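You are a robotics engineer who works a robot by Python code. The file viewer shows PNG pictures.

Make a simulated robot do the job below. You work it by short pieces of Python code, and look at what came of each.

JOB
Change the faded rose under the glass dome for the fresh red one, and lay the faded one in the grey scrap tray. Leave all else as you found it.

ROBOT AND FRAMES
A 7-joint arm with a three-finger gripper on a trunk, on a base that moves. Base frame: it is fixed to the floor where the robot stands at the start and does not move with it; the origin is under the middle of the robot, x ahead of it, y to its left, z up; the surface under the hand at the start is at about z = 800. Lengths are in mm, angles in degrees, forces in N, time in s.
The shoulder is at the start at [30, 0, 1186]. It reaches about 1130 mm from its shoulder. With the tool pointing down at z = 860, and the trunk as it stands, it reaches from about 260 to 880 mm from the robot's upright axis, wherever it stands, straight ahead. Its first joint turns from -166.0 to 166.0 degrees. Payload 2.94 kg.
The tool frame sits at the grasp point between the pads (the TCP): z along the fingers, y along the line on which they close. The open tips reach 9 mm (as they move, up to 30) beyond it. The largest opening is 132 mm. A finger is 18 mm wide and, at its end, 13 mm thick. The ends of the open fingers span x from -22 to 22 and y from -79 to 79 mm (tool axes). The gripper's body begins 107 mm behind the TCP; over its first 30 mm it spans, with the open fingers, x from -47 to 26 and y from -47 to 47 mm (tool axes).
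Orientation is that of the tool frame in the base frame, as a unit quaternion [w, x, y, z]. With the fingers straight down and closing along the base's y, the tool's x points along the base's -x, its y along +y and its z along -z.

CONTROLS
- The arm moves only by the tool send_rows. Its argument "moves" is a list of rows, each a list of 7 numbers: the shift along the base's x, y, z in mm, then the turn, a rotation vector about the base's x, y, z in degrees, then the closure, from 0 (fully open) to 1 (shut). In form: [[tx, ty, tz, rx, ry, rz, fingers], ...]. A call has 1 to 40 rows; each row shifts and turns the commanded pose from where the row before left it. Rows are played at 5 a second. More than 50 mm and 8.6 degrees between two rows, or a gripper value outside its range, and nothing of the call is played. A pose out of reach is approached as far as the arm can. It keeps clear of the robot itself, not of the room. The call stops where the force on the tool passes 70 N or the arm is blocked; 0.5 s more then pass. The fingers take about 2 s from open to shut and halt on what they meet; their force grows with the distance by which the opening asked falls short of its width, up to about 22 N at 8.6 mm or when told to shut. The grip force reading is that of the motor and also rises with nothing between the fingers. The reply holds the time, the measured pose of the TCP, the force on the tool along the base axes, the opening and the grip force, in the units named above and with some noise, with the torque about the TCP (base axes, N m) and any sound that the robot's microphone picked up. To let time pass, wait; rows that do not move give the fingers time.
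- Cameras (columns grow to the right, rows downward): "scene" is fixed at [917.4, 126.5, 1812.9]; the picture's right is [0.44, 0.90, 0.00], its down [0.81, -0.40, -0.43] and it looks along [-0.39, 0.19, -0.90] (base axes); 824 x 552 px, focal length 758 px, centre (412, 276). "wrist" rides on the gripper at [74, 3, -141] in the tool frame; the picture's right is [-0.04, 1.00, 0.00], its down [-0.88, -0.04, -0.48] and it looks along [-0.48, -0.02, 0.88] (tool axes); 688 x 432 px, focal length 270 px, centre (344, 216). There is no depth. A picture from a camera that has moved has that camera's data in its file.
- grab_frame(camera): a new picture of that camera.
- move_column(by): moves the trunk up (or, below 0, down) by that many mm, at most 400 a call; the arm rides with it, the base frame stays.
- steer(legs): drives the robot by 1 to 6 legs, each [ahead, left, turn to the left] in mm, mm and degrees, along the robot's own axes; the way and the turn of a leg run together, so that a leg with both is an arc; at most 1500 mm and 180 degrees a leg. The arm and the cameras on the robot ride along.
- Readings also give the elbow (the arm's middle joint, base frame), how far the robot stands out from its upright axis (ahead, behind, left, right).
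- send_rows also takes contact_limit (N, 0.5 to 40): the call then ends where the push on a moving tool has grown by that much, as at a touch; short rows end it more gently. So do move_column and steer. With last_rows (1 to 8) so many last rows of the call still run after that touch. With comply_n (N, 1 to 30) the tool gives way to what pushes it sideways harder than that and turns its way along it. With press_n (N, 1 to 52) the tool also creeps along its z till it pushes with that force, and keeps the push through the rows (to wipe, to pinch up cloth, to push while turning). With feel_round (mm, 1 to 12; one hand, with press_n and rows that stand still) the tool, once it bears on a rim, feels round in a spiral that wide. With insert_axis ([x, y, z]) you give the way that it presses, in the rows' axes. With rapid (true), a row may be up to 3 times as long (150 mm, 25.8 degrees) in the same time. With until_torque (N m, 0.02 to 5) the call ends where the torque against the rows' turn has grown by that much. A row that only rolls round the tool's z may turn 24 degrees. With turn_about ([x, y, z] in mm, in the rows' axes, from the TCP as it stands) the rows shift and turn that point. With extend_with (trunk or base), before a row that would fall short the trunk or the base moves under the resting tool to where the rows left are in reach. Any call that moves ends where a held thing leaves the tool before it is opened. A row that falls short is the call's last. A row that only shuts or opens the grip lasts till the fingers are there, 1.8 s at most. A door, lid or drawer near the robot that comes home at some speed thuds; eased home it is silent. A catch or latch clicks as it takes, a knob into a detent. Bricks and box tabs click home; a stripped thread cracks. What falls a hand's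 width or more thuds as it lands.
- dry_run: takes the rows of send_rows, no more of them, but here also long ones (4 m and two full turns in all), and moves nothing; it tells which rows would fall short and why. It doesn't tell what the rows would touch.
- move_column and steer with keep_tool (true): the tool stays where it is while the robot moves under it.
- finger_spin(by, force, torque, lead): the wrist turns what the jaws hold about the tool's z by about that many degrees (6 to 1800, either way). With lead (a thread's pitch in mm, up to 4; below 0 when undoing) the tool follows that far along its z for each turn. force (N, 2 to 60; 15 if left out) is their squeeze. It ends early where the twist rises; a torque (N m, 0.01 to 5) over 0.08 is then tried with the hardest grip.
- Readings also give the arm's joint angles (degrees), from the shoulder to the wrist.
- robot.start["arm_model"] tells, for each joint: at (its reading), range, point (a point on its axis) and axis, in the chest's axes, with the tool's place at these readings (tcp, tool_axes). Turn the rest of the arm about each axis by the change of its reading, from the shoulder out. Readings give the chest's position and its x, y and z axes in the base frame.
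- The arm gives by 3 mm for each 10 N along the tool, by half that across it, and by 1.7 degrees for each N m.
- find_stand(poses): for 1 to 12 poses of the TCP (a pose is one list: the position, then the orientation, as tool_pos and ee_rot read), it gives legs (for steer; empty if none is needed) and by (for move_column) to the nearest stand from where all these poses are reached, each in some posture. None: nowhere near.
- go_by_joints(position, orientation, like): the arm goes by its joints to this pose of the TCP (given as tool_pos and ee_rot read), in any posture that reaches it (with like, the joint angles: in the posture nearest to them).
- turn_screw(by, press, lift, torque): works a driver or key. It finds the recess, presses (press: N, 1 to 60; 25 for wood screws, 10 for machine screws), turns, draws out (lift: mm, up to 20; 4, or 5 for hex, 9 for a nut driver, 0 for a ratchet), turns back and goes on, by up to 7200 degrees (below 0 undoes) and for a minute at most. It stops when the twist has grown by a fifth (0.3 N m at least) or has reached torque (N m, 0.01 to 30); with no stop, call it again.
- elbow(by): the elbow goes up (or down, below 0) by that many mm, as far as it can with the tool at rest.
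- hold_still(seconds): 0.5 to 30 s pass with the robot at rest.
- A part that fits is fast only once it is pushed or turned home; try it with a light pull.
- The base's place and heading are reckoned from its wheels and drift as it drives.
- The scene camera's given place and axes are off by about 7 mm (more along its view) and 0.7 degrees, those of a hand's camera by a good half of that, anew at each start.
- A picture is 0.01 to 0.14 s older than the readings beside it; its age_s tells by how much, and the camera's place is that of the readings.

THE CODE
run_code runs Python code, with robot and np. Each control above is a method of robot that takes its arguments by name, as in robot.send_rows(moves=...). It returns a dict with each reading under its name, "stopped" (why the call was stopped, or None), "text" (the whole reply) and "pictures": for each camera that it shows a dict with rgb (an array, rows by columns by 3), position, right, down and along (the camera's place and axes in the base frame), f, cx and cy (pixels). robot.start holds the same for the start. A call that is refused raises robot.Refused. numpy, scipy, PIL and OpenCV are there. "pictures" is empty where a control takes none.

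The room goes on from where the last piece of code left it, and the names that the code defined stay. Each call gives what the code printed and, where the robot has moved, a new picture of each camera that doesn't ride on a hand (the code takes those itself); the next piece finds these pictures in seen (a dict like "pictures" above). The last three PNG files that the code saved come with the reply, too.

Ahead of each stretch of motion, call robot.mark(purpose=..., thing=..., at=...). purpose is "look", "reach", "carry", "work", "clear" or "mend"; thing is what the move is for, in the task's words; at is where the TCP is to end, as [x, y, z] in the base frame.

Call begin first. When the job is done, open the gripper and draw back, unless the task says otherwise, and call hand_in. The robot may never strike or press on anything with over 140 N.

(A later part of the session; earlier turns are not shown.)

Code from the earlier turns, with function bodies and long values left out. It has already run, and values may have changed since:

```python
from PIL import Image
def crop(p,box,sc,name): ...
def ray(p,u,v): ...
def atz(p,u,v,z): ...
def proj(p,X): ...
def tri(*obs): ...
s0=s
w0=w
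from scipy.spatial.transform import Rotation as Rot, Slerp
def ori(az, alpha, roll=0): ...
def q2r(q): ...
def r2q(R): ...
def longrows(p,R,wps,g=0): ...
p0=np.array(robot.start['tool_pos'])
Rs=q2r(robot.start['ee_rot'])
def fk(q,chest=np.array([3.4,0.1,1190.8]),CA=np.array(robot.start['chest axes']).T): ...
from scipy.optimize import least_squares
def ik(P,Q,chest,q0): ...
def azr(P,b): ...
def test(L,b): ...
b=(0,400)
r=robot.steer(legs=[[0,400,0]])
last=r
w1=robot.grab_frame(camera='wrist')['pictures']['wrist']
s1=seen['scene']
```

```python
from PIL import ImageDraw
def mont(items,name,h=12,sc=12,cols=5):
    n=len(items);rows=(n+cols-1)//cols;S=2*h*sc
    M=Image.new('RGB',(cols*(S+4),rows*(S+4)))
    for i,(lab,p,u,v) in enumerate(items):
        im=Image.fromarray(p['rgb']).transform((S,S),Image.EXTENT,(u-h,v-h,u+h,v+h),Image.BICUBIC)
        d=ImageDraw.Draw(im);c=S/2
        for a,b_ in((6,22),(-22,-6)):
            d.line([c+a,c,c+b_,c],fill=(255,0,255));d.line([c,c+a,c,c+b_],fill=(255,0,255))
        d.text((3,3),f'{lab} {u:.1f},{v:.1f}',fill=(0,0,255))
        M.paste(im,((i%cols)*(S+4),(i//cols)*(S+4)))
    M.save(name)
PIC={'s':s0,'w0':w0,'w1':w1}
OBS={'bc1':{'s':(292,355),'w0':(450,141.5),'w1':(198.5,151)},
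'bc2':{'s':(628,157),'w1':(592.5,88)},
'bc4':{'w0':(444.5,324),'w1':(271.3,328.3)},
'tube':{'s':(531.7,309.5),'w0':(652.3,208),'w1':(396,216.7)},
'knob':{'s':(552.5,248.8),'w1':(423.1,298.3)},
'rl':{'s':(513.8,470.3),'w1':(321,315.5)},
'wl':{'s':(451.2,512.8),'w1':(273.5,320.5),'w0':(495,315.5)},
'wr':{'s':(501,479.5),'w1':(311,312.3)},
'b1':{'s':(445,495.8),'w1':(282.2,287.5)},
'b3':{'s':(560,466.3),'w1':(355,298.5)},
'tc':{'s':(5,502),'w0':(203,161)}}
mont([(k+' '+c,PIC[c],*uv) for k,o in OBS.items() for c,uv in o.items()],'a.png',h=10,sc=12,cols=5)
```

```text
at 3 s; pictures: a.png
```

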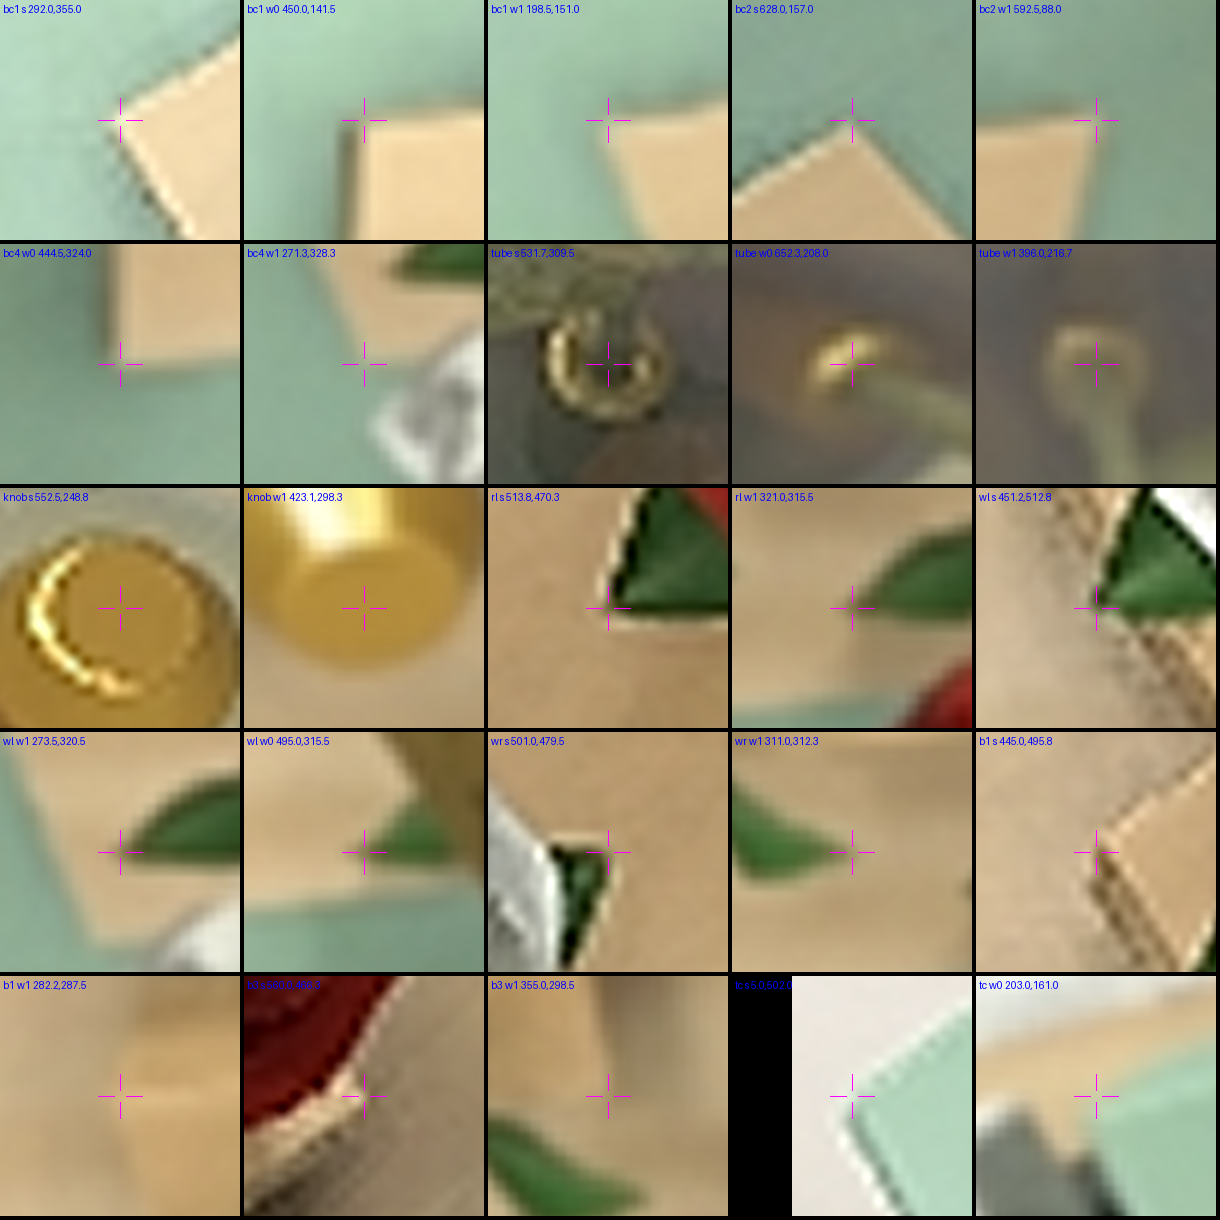

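```python
OBS['bc1']={'s':(291.5,355.3),'w0':(449.6,141.3),'w1':(198.2,150.8)}
OBS['bc2']={'s':(628.2,157.3),'w1':(592.7,87.8)}
OBS['bc4']={'w0':(444.3,323.9),'w1':(271.0,328.0)}
OBS['tube']={'s':(531.7,309.2),'w0':(652.6,208.6),'w1':(396,217.2)}
OBS['knob']={'s':(552.4,249.0),'w1':(423.3,298.0)}
OBS['tc']={'s':(4.8,503),'w0':(202.5,162)}
OBS['b3']={'s':(560,466.3),'w1':(355,299)}
def camM(p): return np.stack([p['right'],p['down'],p['along']],1)
def corr(name,x,p=None):
    p=dict(PIC[name] if p is None else p);M=camM(p);o=np.array(p['position'],float)
    d=x[0:6] if name.startswith('s') else x[6:12]
    o=o+M@d[:3];M=M@Rot.from_rotvec(np.radians(d[3:])).as_matrix()
    if name=='w0':
        Rz=Rot.from_euler('z',x[14],degrees=True).as_matrix();o=Rz@o+[x[12],x[13],0];M=Rz@M
    p.update(position=o,right=M[:,0],down=M[:,1],along=M[:,2]);return p
SIG=np.array([5,5,9,.5,.5,.5, 3,3,4,.3,.3,.3, 5,5,.4])
def ba(verbose=True,extra=None):
    keys=list(OBS);X0=np.array([tri(*[(PIC[c],*uv) for c,uv in OBS[k].items()])[0] for k in keys])
    def f(z):
        x=z[:15];X=z[15:].reshape(-1,3);C={n:corr(n,x) for n in PIC};res=[x/SIG]
        for k,P in zip(keys,X):
            for c,uv in OBS[k].items(): res.append((proj(C[c],P)-uv)/0.6)
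        D=dict(zip(keys,X))
        res.append([(D['bc1'][2]-D['bc2'][2])/0.5,(D['bc1'][2]-D['bc4'][2])/0.5,(D['b1'][2]-D['b3'][2])/0.5,(D['tc'][2]-800)/4])
        res.append((D['tube'][:2]-D['knob'][:2])/1.5)
        if extra: res.append(extra(D,x))
        return np.concatenate(res)
    r=least_squares(f,np.r_[np.zeros(15),X0.ravel()],loss='soft_l1')
    x=r.x[:15];D=dict(zip(keys,r.x[15:].reshape(-1,3)));sd=np.sqrt(np.diag(np.linalg.inv(r.jac.T@r.jac)))
    if verbose:
        print('cost',r.cost,np.round(x,2).tolist())
        for i,k in enumerate(keys): print(k,D[k],'sd',sd[15+3*i:18+3*i],{c:np.round(proj(corr(c,x),D[k])-uv,1).tolist() for c,uv in OBS[k].items()})
    return x,D
cx,D=ba()
```

```text
cost 7.73538438679032 [2.55, 2.32, 7.62, -0.24, -0.22, 0.32, -0.6, 0.21, -5.87, 0.1, -0.01, -0.06, -3.31, 0.56, 0.07]
bc1 [521.5 130.3 805.5] sd [4.2 3.8 4.8] {'s': [-0.7, -0.2], 'w0': [0.1, 0.1], 'w1': [0.3, 0.2]}
bc2 [453.3 732.1 805.5] sd [4.6 5.  4.8] {'s': [0.0, -0.0], 'w1': [-0.1, -0.0]}
bc4 [943.8 177.6 805.6] sd [6.4 4.2 4.8] {'w0': [-0.2, 0.0], 'w1': [0.2, -0.1]}
tube [627.4 446.9 858.4] sd [4.  3.3 4.8] {'s': [-0.1, 0.5], 'w0': [0.4, -0.1], 'w1': [-0.1, -0.2]}
knob [ 627.1  446.5 1035.1] sd [3.7 3.1 4.3] {'s': [-0.2, 0.2], 'w1': [0.3, 0.0]}
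rl [807.9 312.6 893.2] sd [4.4 3.4 4.7] {'s': [0.3, -0.1], 'w1': [-0.6, -0.1]}
wl [818.1 223.8 893.6] sd [4.5 3.6 4.6] {'s': [0.5, -0.2], 'w1': [-0.5, 0.2], 'w0': [-0.3, -0.2]}
wr [809.3 294.8 884.4] sd [4.4 3.4 4.7] {'s': [-0.2, 0.0], 'w1': [0.3, 0.1]}
b1 [790.3 231.8 838. ] sd [4.4 3.5 5. ] {'s': [0.2, -0.3], 'w1': [-0.9, 0.5]}
b3 [823.  377.6 838.2] sd [4.6 3.5 5. ] {'s': [-0.0, 0.3], 'w1': [0.2, -0.8]}
tc [ 541.  -277.6  798.4] sd [5.1 6.5 4. ] {'s': [-0.0, -0.1], 'w0': [-0.0, 0.1]}
at 3 s; pictures: none, as the robot has not moved
```

```python
import time
def st():
    return np.array(last['tool_pos'],float),q2r(last['ee_rot'])
G=0.0
def ease(n):
    t=np.arange(1,n+1)/n; return 0.5*t+0.5*(3*t**2-2*t**3)
def mkrows(poses,gs):
    p,R=st();rows=[]
    for (P,Q),g in zip(poses,gs):
        P=np.array(P,float)
        rows.append([*np.round(P-p,3).tolist(),*np.round(np.degrees((Q*R.inv()).as_rotvec()),3).tolist(),float(g)]);p=P;R=Q
    return rows
def brief(r):
    print({k:r.get(k) for k in('stopped','time_s','tool_pos','ee_rot','wrist_force','moment','gripper_width','gripper_force','joint angles','chest position')})
    for l in r['text'].split('\n'):
        if l.split(':')[0] not in r and l.strip(): print('  >',l)
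        elif 'sound' in l or 'mean' in l: print('  >',l)
def send(rows,**kw):
    global last,G
    r=robot.send_rows(moves=rows,**kw);last=r;G=rows[-1][6];brief(r);return r
def line(P,Q=None,g=None,step=35,rstep=6,n=None,hold=0,**kw):
    p,R=st();Q=R if Q is None else Q;g=G if g is None else g;P=np.array(P,float)
    rv=(Q*R.inv()).as_rotvec()
    n=n or int(max(1,np.ceil(np.linalg.norm(P-p)/step),np.ceil(np.degrees(np.linalg.norm(rv))/rstep)))
    T=ease(n)
    rows=mkrows([(p+(P-p)*t,Rot.from_rotvec(rv*t)*R) for t in T],[G+(g-G)*t for t in T])
    rows+=[[0,0,0,0,0,0,g]]*hold
    return send(rows,**kw)
def wpic(name=None):
    p=robot.grab_frame(camera='wrist')['pictures']['wrist']
    if name: PIC[name]=p
    return p
robot.mark(purpose='reach',thing='knob of the glass dome',at=[627,446,1092])
r=line([627,446.5,1092],ori(0,90),g=0.6,n=7)
print(r['pictures'].keys())
w2=wpic('w2');crop(w2,(0,0,688,432),2,'a.png')
s2=robot.grab_frame(camera='scene')['pictures']['scene'];crop(s2,(450,130,670,380),4,'b.png')
```

```text
{'stopped': None, 'time_s': 5.7, 'tool_pos': [625.2, 445.4, 1090.9], 'ee_rot': [0.001, 0.003, 1.0, 0.001], 'wrist_force': [0.3, 0.6, 0.3], 'moment': [-0.02, 0.01, -0.02], 'gripper_width': 52.7, 'gripper_force': 0.0, 'joint angles': [-1.4, 14.9, 18.7, 91.0, 1.5, 54.4, 0.7], 'chest position': [14.0, 428.3, 1189.8]}
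dict_keys([])
at 6 s; pictures: scene, a.png, b.png
```

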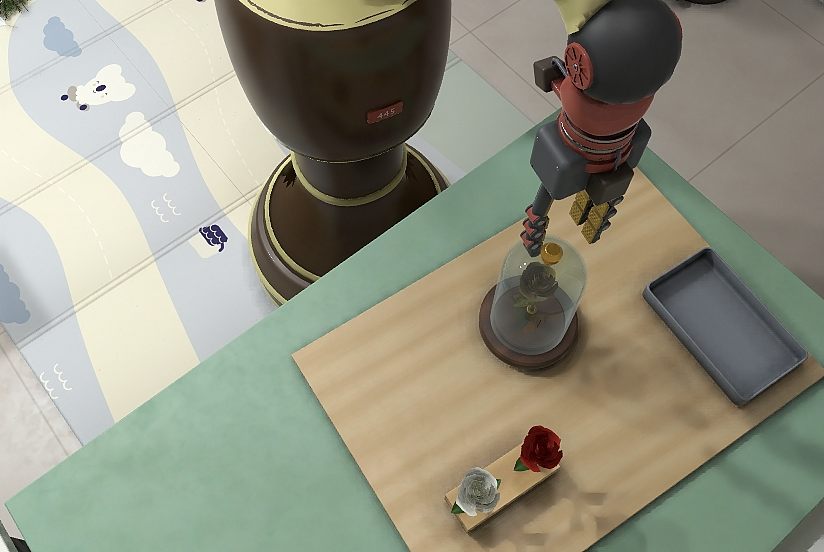

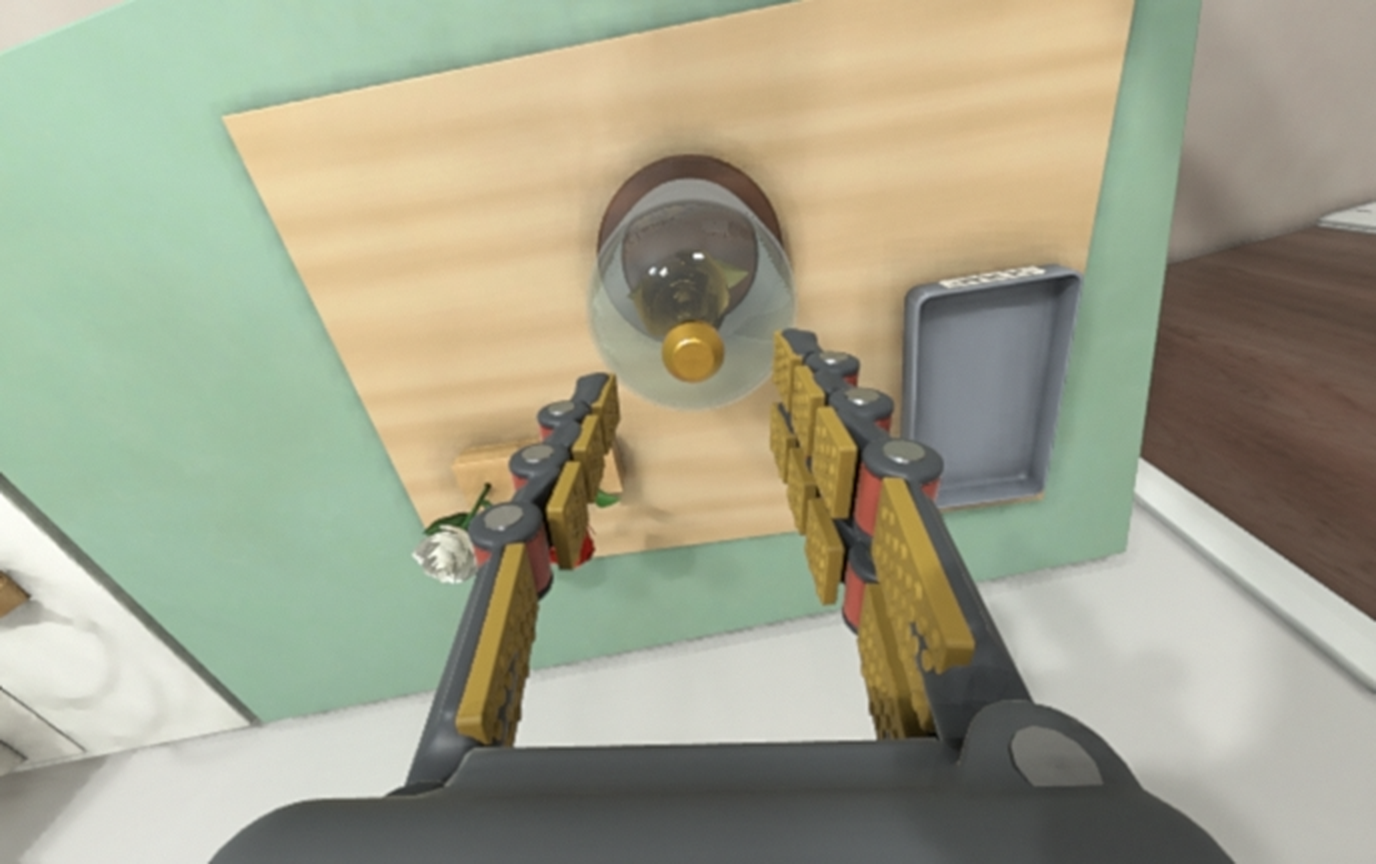

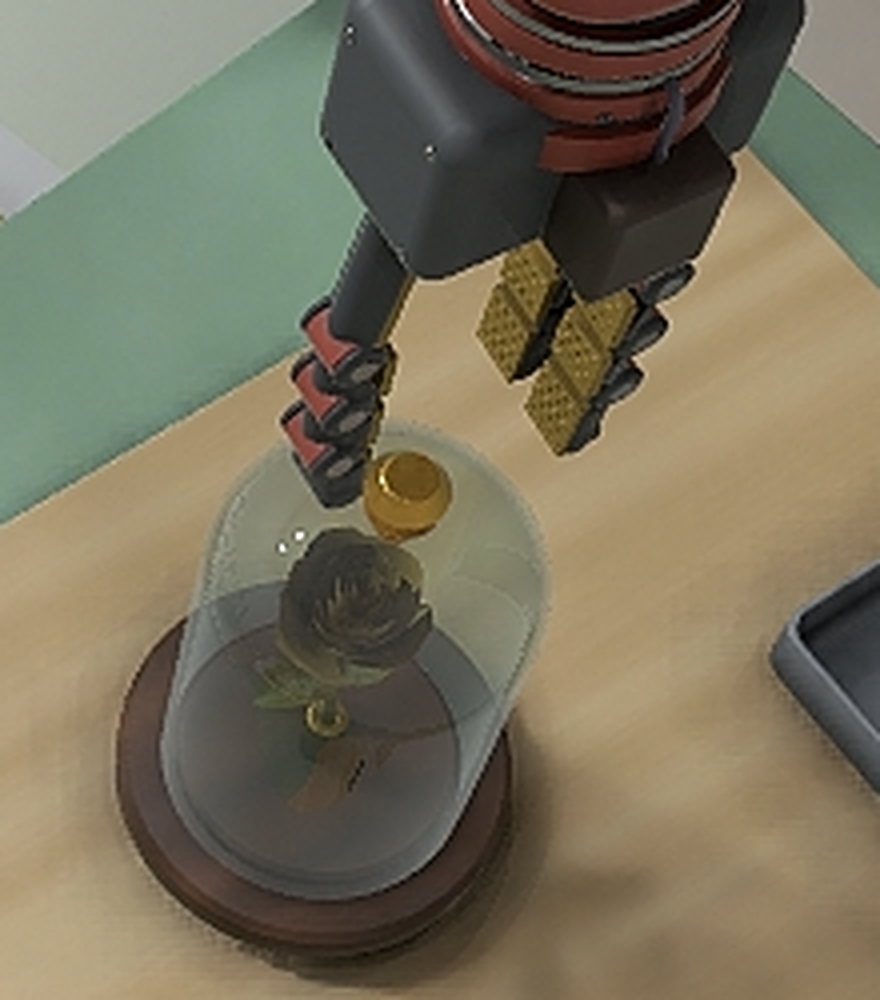

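```python
def gcrop(p,box,sc,name,step=10,marks=()):
    x0,y0,x1,y1=box
    im=Image.fromarray(p['rgb']).transform((int((x1-x0)*sc),int((y1-y0)*sc)),Image.EXTENT,box,Image.BICUBIC)
    d=ImageDraw.Draw(im)
    for u in range(int(np.ceil(x0/step))*step,int(x1),step):
        d.line([(u-x0)*sc,0,(u-x0)*sc,8],fill=(255,0,0));d.text(((u-x0)*sc+2,8),str(u),fill=(255,0,0))
    for v in range(int(np.ceil(y0/step))*step,int(y1),step):
        d.line([0,(v-y0)*sc,8,(v-y0)*sc],fill=(255,0,0));d.text((10,(v-y0)*sc-4),str(v),fill=(255,0,0))
    for m in marks:
        X,Y=(m[0]-x0)*sc,(m[1]-y0)*sc;d.ellipse([X-2,Y-2,X+2,Y+2],fill=(255,0,255))
    im.save(name)
def tool2base(r,X): return np.array(r['tool_pos'])+q2r(r['ee_rot']).apply(X)
r2=last
def tips(w,z): return [[22,w/2,z],[4,w/2,z],[-4,w/2,z],[-22,w/2,z],[9,-w/2,z],[-9,-w/2,z]]
T=tool2base(r2,tips(52.7,29))
gcrop(w2,(280,150,420,260),9,'a.png',marks=proj(corr('w2',cx),T))
gcrop(s2,(510,190,620,280),11,'b.png',marks=proj(corr('s',cx),T))
T1=tool2base(robot.start,tips(132,9))
gcrop(w0,(200,160,520,290),4.3,'c.png',marks=proj(corr('w',cx,w0),T1))
```

```text
at 6 s; pictures: a.png, b.png, c.png
```

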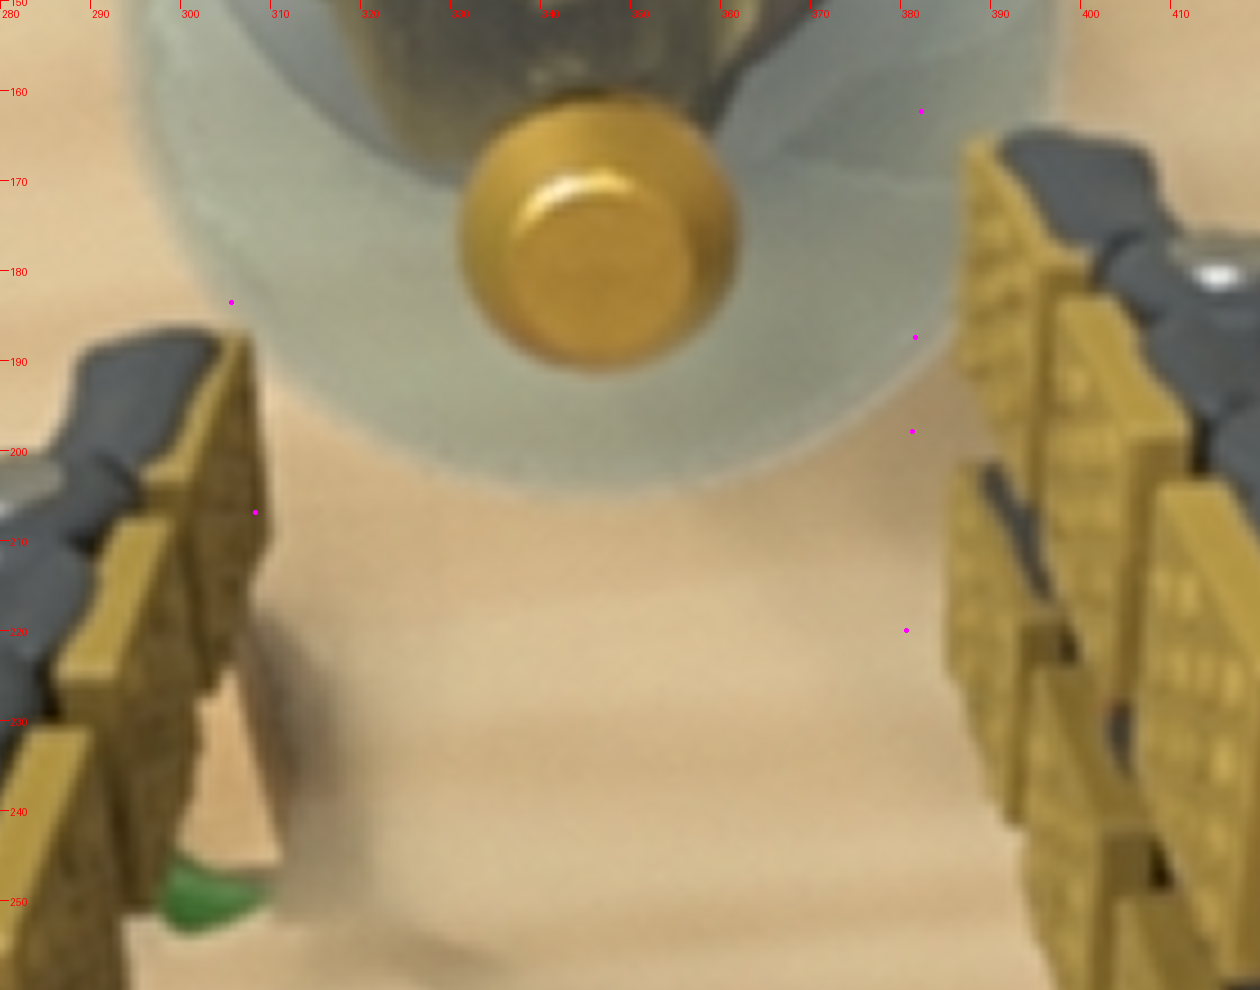

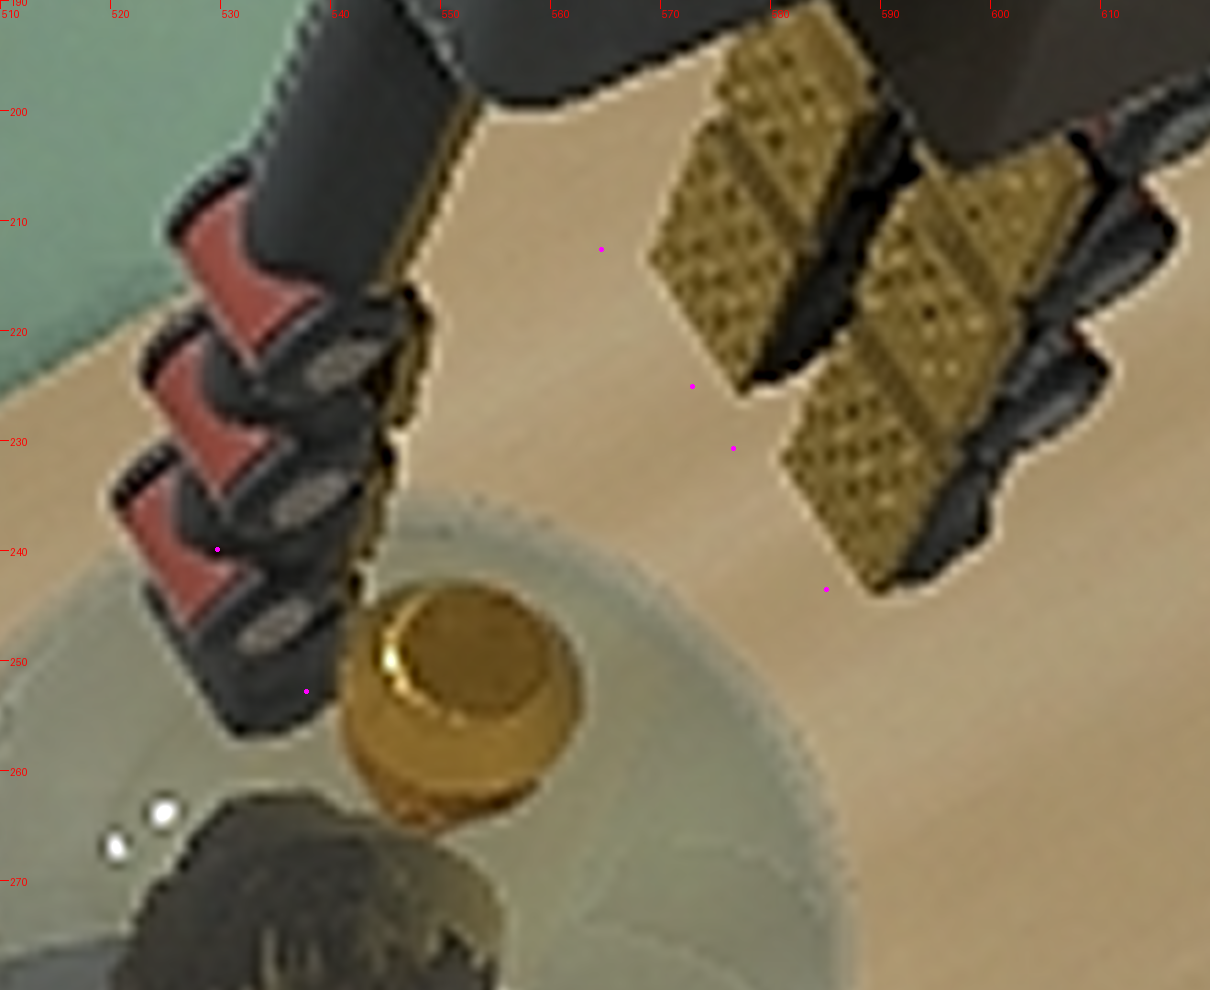

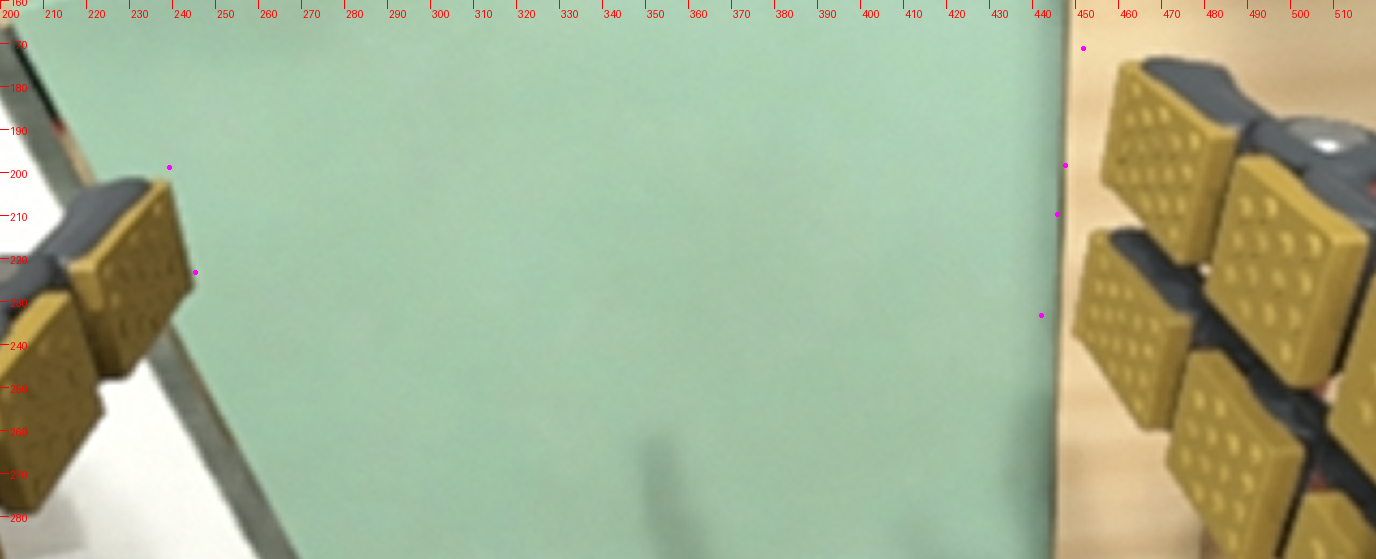

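```python
OBS['knob']['w2']=(346.5,180.0)
OBS['bc1']['w2']=(111.2,58.0)
OBS['b1']['w2']=(226.5,233)
OBS['rr']={'w1':(358.3,307),'w2':(310.5,249)}
FO=[('w2',w2,r2,52.7,0,[(386.8,166),(386,191),(385.8,201.5),(385,225),(307.7,187.2),(310,210.5)]),
    ('s',s2,r2,52.7,0,[(569,213.3),(577.4,226),(581,231.5),(589.3,244.2)]),
    ('w',w0,robot.start,132,1,[(460.2,174.5),(456,201.5),(453.5,213.5),(449.5,237.3),(239.3,202),(245,226.5)])]
def ba(verbose=True,extra=None):
    keys=list(OBS);X0=np.array([tri(*[(PIC[c],*uv) for c,uv in OBS[k].items()])[0] for k in keys]);N=19
    def f(z):
        x=z[:15];e=z[15:N];X=z[N:].reshape(-1,3);C={n:corr(n,x) for n in PIC};res=[x/SIG,e/[3,1,1,1]]
        for k,P in zip(keys,X):
            for c,uv in OBS[k].items(): res.append((proj(C[c],P)-uv)/0.6)
        for n,p,r,w_,i,uv in FO:
            T=tool2base(r,tips(w_+e[2+i],(29,9)[i]+e[i]))[:len(uv)]
            res.append(((proj(corr(n,x,p),T)-uv)/0.7).ravel())
        D=dict(zip(keys,X))
        res.append([(D['bc1'][2]-D['bc2'][2])/0.5,(D['bc1'][2]-D['bc4'][2])/0.5,(D['b1'][2]-D['b3'][2])/0.5,(D['tc'][2]-800)/4])
        res.append((D['tube'][:2]-D['knob'][:2])/1.5)
        if extra: res.append(extra(D,x))
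        return np.concatenate(res)
    r=least_squares(f,np.r_[np.zeros(N),X0.ravel()],loss='soft_l1')
    x=r.x[:15];D=dict(zip(keys,r.x[N:].reshape(-1,3)));sd=np.sqrt(np.diag(np.linalg.inv(r.jac.T@r.jac)))
    if verbose:
        print('cost',r.cost,np.round(r.x[:N],2).tolist())
        for i,k in enumerate(keys): print(k,D[k],'sd',sd[N+3*i:N+3+3*i],{c:np.round(proj(corr(c,x),D[k])-uv,1).tolist() for c,uv in OBS[k].items()})
    return x,D
cx,D=ba()
mont([(k+' w2',w2,*o['w2']) for k,o in OBS.items() if 'w2' in o],'a.png')
# knob profile overlay
def circ(c,r,z,n=40): t=np.linspace(0,2*np.pi,n);return np.stack([c[0]+r*np.cos(t),c[1]+r*np.sin(t),np.full(n,z)],1)
K=D['knob']
C1=corr('w1',cx)
gcrop(w1,(395,265,450,315),18,'b.png',marks=proj(C1,np.vstack([circ(K,8,K[2]),circ(K,13,K[2]-10),circ(K,6.5,K[2]-32)])))
```

```text
cost 17.801891470963692 [1.38, 0.53, 16.79, -0.29, -0.28, 0.05, -3.42, -1.14, -2.57, 0.37, 0.17, -0.3, -1.29, 2.89, 0.15, -1.34, -0.0, 0.34, 2.58]
bc1 [519.8 130.3 804.6] sd [1.5 1.5 2.2] {'s': [-0.8, -0.3], 'w0': [0.1, 0.0], 'w1': [0.3, 0.1], 'w2': [0.0, 0.2]}
bc2 [449.4 727.8 804.6] sd [1.4 2.1 2.2] {'s': [0.1, 0.0], 'w1': [-0.0, -0.1]}
bc4 [937.  179.6 804.6] sd [3.2 1.8 2.2] {'w0': [-0.0, 0.0], 'w1': [0.0, -0.1]}
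tube [623.5 445.2 857.2] sd [1.  0.9 2.3] {'s': [-0.3, 0.6], 'w0': [0.3, 0.1], 'w1': [0.1, -0.3]}
knob [ 623.4  444.9 1033.2] sd [0.6 0.5 1.4] {'s': [0.1, 0.3], 'w1': [1.1, 0.0], 'w2': [-0.4, -0.1]}
rl [803.2 312.9 891.1] sd [1.4 1.1 2.5] {'s': [0.3, -0.1], 'w1': [-0.5, -0.1]}
wl [813.7 224.7 891.3] sd [1.5 1.3 2.4] {'s': [0.5, -0.2], 'w1': [-0.5, 0.2], 'w0': [-0.3, -0.2]}
wr [804.7 295.2 882.3] sd [1.4 1.1 2.5] {'s': [-0.2, 0.0], 'w1': [0.4, 0.1]}
b1 [786.3 233.3 835. ] sd [1.5 1.4 2.7] {'s': [0.7, -0.3], 'w1': [-0.3, 0.1], 'w2': [-0.8, 0.1]}
b3 [817.9 377.9 835.2] sd [1.6 1.3 2.7] {'s': [-0.1, 0.4], 'w1': [0.5, -1.2]}
tc [ 541.7 -274.   798.4] sd [2.5 3.  3.2] {'s': [0.0, -0.1], 'w0': [-0.1, 0.1]}
rr [795.9 383.1 879.2] sd [5.3 1.6 6.7] {'w1': [0.7, -0.5], 'w2': [-0.5, 0.4]}
at 6 s; pictures: a.png, b.png
```

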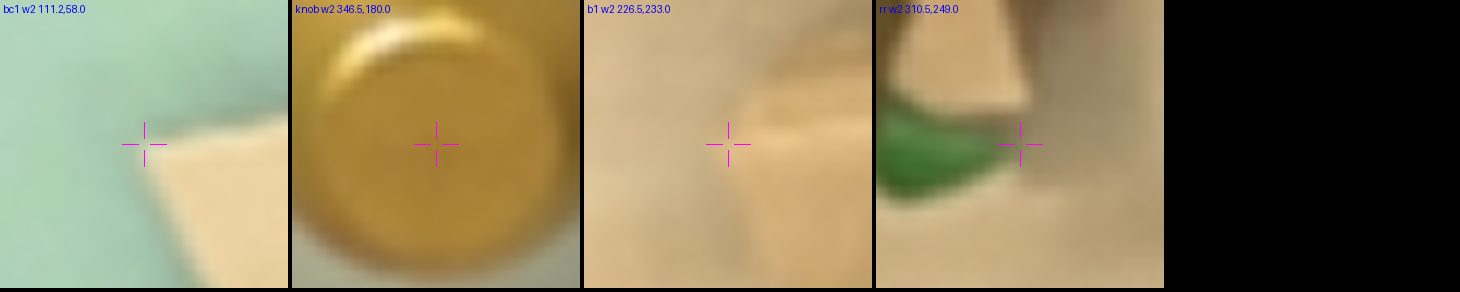

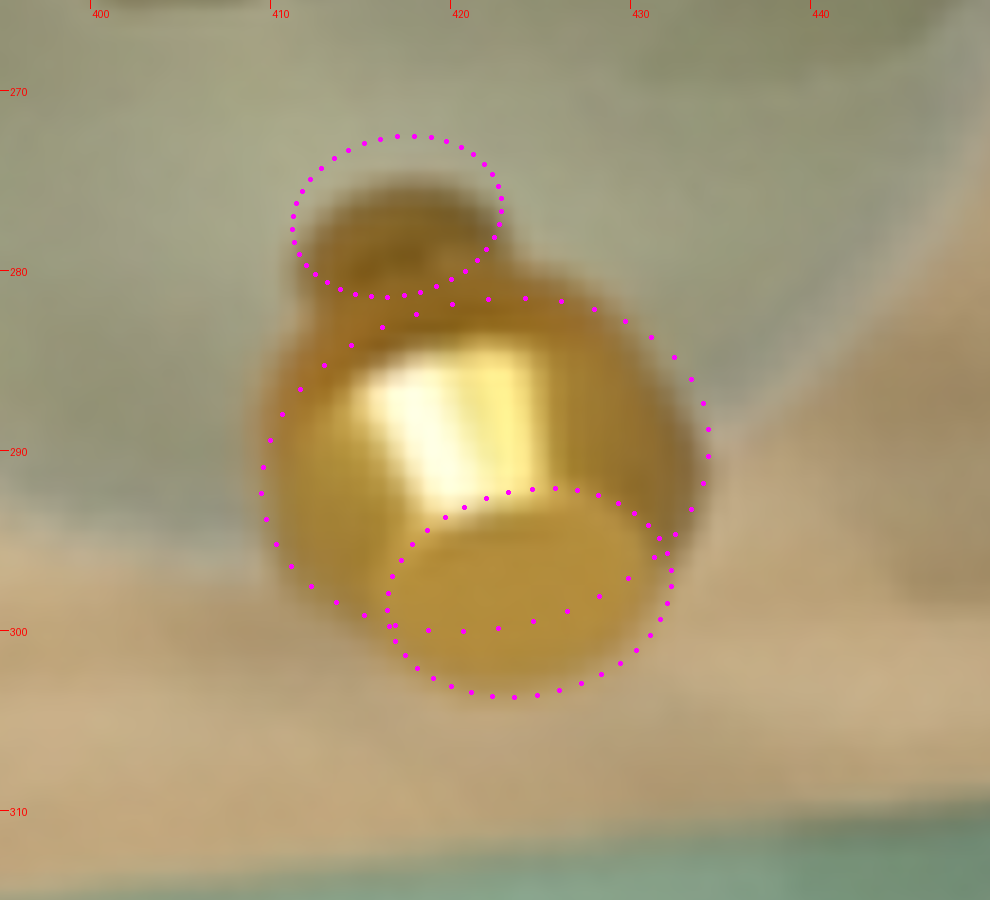

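```python
robot.mark(purpose='reach',thing='knob of the glass dome',at=[623.4,445,1040])
r=line([623.4,445,1040],ori(0,90),g=0.66,n=5)
r=send([[0,0,0,0,0,0,0.9],[0,0,0,0,0,0,0.9],[0,0,0,0,0,0,0.9],[0,0,0,0,0,0,0.9]])
rK=r
w3=wpic('w3');gcrop(w3,(240,60,460,300),4.5,'a.png',step=20)
s3=robot.grab_frame(camera='scene')['pictures']['scene'];crop(s3,(450,130,670,380),4,'b.png')
```

```text
{'stopped': None, 'time_s': 7.3, 'tool_pos': [624.0, 446.4, 1039.9], 'ee_rot': [0.0, -0.001, 1.0, 0.0], 'wrist_force': [0.1, 0.8, -0.3], 'moment': [-0.02, 0.0, -0.01], 'gripper_width': 45.7, 'gripper_force': 0.0, 'joint angles': [-1.6, 17.1, 21.3, 91.8, 1.3, 49.0, 0.8], 'chest position': [14.0, 428.4, 1189.9]}
{'stopped': None, 'time_s': 9.3, 'tool_pos': [624.4, 445.2, 1039.0], 'ee_rot': [-0.001, -0.004, 1.0, -0.002], 'wrist_force': [0.7, -1.2, -0.7], 'moment': [0.01, -0.09, -0.01], 'gripper_width': 24.4, 'gripper_force': 22.1, 'joint angles': [-1.7, 17.1, 21.3, 91.8, 1.1, 48.9, 0.5], 'chest position': [14.3, 428.2, 1189.8]}
  > mean force: [0.05, -0.68, 0.22]
at 9 s; pictures: scene, a.png, b.png
```

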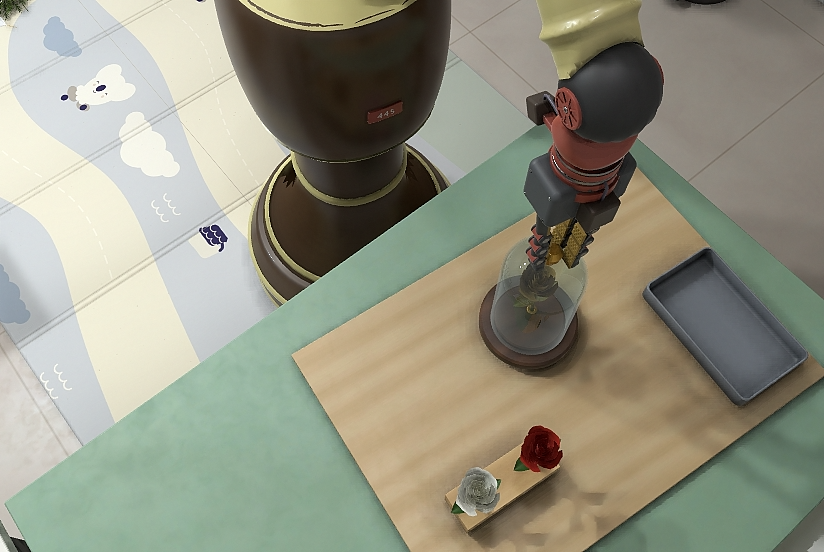

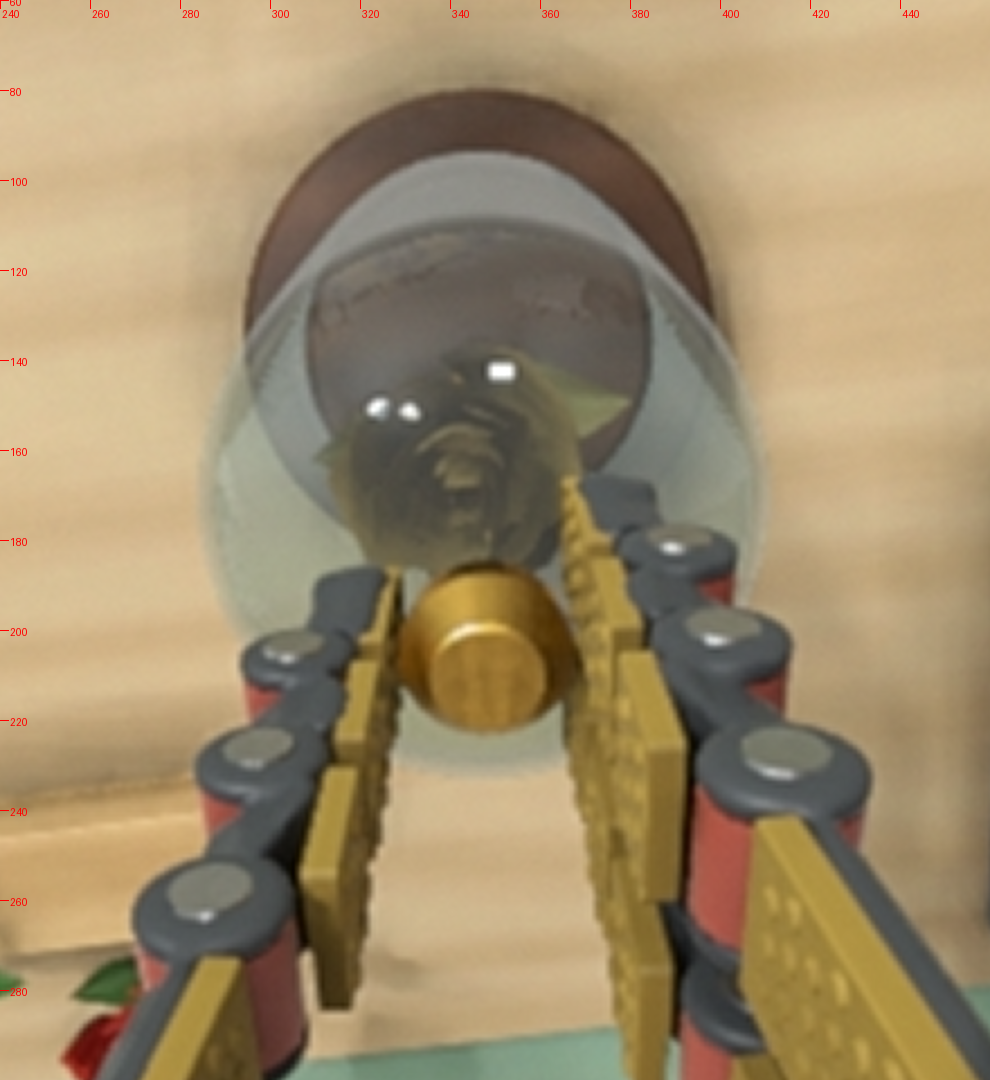

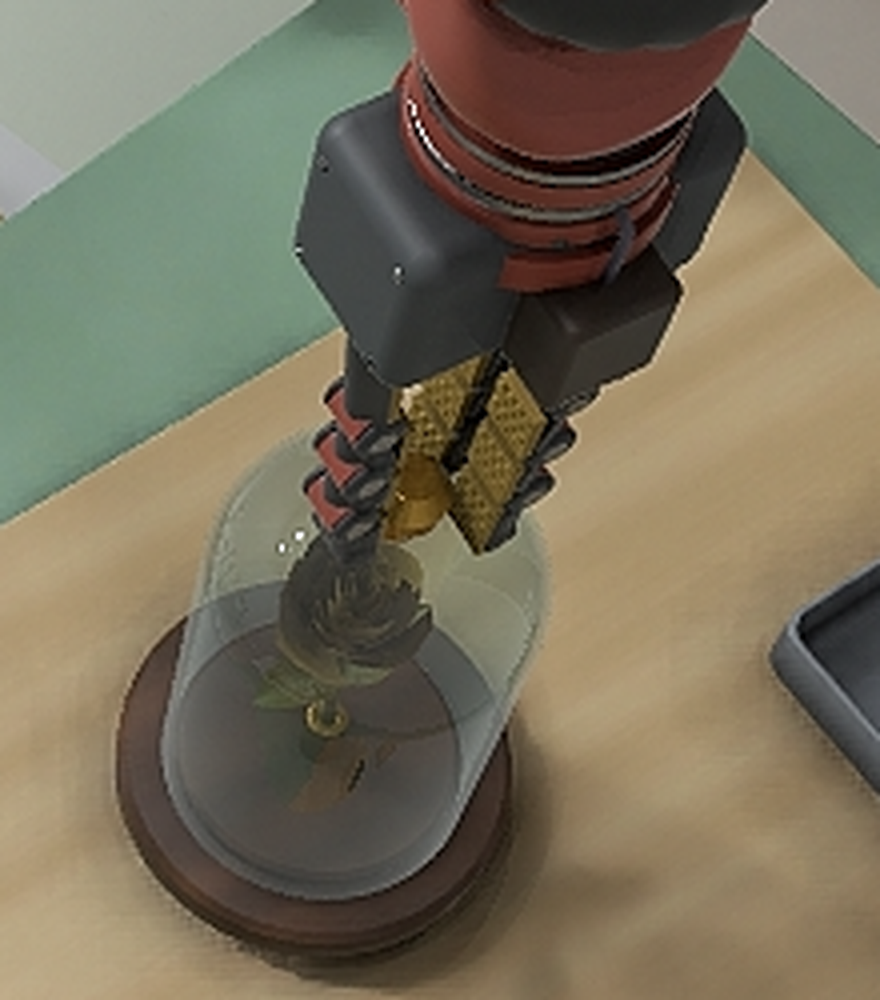

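```python
CS=corr('s',cx)
print('bloom centre',tri((CS,540,278),(corr('w1',cx),405.5,253),(corr('w3',cx),341,165)))
print('bloom far/top edge at axis', [ (z,proj(corr('w1',cx),[624+15,441,z])) for z in (940,950,960,970)])
# keep track of the commanded pose, so that reading noise does not pile up
CP=np.array([624.2,445.6,1039.5]);CR=q2r([-0.0005,-0.002,1,-0.001])
def st(): return CP.copy(),CR
def send(rows,**kw):
    global last,G,CP,CR
    r=robot.send_rows(moves=rows,**kw);last=r;G=rows[-1][6]
    if r['stopped'] or kw.get('comply_n') or kw.get('press_n'):
        CP=np.array(r['tool_pos'],float);CR=q2r(r['ee_rot'])
    else:
        for x in rows: CP=CP+x[:3];CR=Rot.from_rotvec(np.radians(x[3:6]))*CR
    brief(r);print('  cmd',CP,'meas-cmd',np.array(r['tool_pos'])-CP,np.round(np.degrees((q2r(r['ee_rot'])*CR.inv()).as_rotvec()),2).tolist());return r
KP,KR=st()
robot.mark(purpose='carry',thing='glass dome',at=[624,445.6,1210])
rows=[[0,0,d,0,0,0,0.9] for d in (3,6,10,15,20,24,26,26,22,13,5)]
r=send(rows)
w4=wpic('w4');crop(w4,(172,0,516,300),3.5,'a.png')
s4=robot.grab_frame(camera='scene')['pictures']['scene'];crop(s4,(450,80,700,380),3.5,'b.png')
```

```text
bloom centre (array([620.8, 441.2, 956.5]), [1.7, 1.4, 2.3])
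bloom far/top edge at axis [(940, array([402.5, 255.9])), (950, array([403.9, 260.4])), (960, array([405.4, 265.2])), (970, array([407. , 270.2]))]
{'stopped': None, 'time_s': 12.0, 'tool_pos': [623.1, 446.8, 1209.6], 'ee_rot': [-0.001, -0.004, 1.0, -0.001], 'wrist_force': [0.2, 0.0, -4.1], 'moment': [-0.01, 0.04, -0.01], 'gripper_width': 24.4, 'gripper_force': 21.9, 'joint angles': [-1.4, 11.5, 13.0, 86.2, 0.9, 68.6, 0.6], 'chest position': [14.1, 428.4, 1189.8]}
  cmd [ 624.2  445.6 1209.5] meas-cmd [-1.1  1.2  0.1] [0.0, 0.06, 0.23]
at 12 s; pictures: scene, a.png, b.png
```

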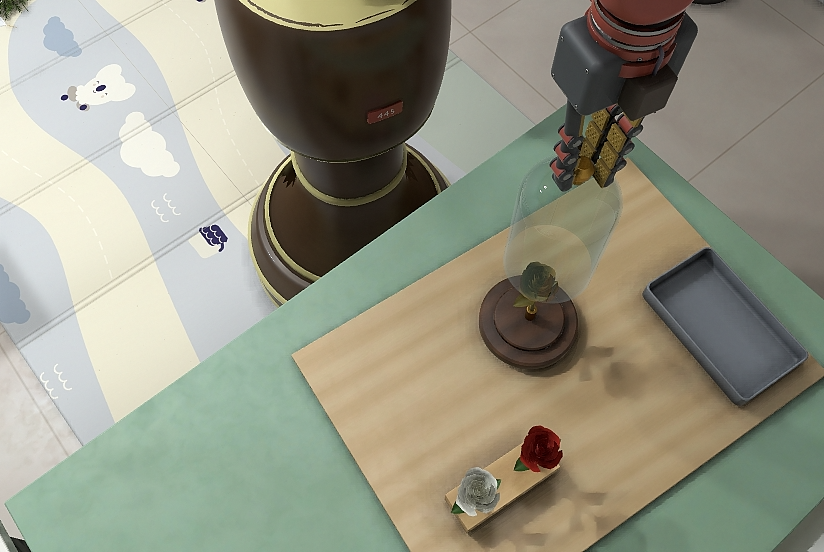

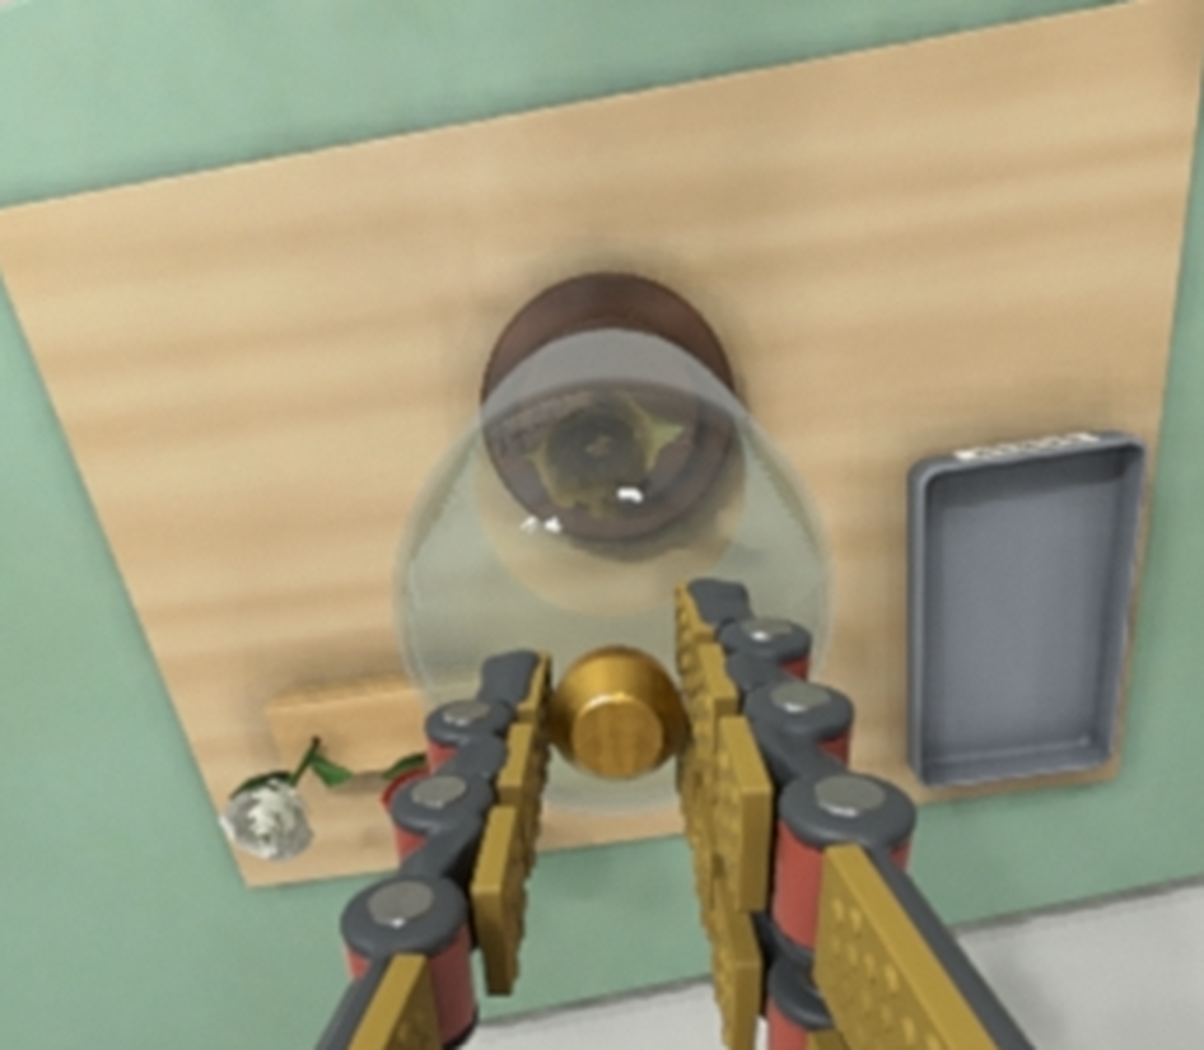

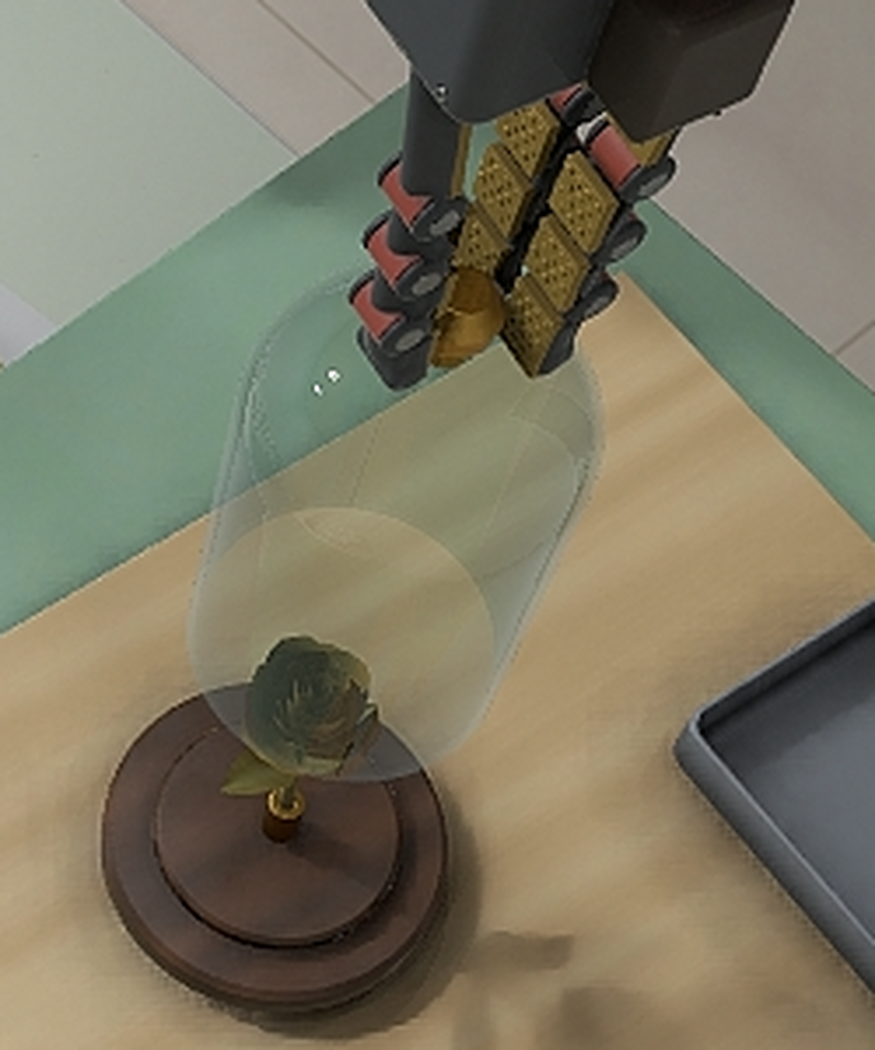

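```python
from scipy.interpolate import PchipInterpolator
def spline(pts,n):
    pts=np.array(pts,float);d=np.r_[0,np.cumsum(np.linalg.norm(np.diff(pts[:,:3],axis=0),axis=1))]
    f=PchipInterpolator(d/d[-1],pts);return f(ease(n))
DP=np.array([600,215.])
robot.mark(purpose='carry',thing='glass dome',at=[600,215,1023])
P=spline([CP,[617,375,1208],[607,280,1170],[600,222,1100],[600,215,1060],[600,215,1034]],16)
rows=mkrows([(x,CR) for x in P],[0.9]*len(P))
r=send(rows)
print(proj(CS,[600,215,805]))
r=send([[0,0,-3,0,0,0,0.9]]*8,contact_limit=3)
w5=wpic('w5');crop(w5,(0,0,688,432),2,'a.png')
s5=robot.grab_frame(camera='scene')['pictures']['scene'];gcrop(s5,(470,250,590,380),8,'b.png')
```

```text
{'stopped': None, 'time_s': 15.8, 'tool_pos': [598.9, 215.6, 1035.9], 'ee_rot': [-0.001, -0.004, 1.0, -0.002], 'wrist_force': [0.1, -0.5, -3.3], 'moment': [0.0, -0.01, 0.03], 'gripper_width': 24.4, 'gripper_force': 22.0, 'joint angles': [20.9, 18.7, 22.2, 89.1, 1.3, 49.6, -22.2], 'chest position': [15.9, 425.7, 1188.9]}
  cmd [ 600.  215. 1034.] meas-cmd [-1.1  0.6  1.9] [-0.11, 0.06, 0.23]
[370.6 379.1]
{'stopped': "stopped in row 7: the force on the tool changed by as much as was asked; the commanded pose now lies on the row's line, as far along as the tool got", 'time_s': 17.7, 'tool_pos': [600.3, 216.0, 1020.5], 'ee_rot': [-0.002, -0.004, 1.0, -0.002], 'wrist_force': [0.6, -0.2, -3.3], 'moment': [0.0, 0.02, 0.01], 'gripper_width': 24.4, 'gripper_force': 21.9, 'joint angles': [20.8, 19.7, 22.9, 89.0, 1.3, 48.0, -22.1], 'chest position': [15.9, 425.8, 1188.8]}
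  cmd [ 600.3  216.  1020.5] meas-cmd [0. 0. 0.] [0.0, 0.0, 0.0]
at 18 s; pictures: scene, a.png, b.png
```

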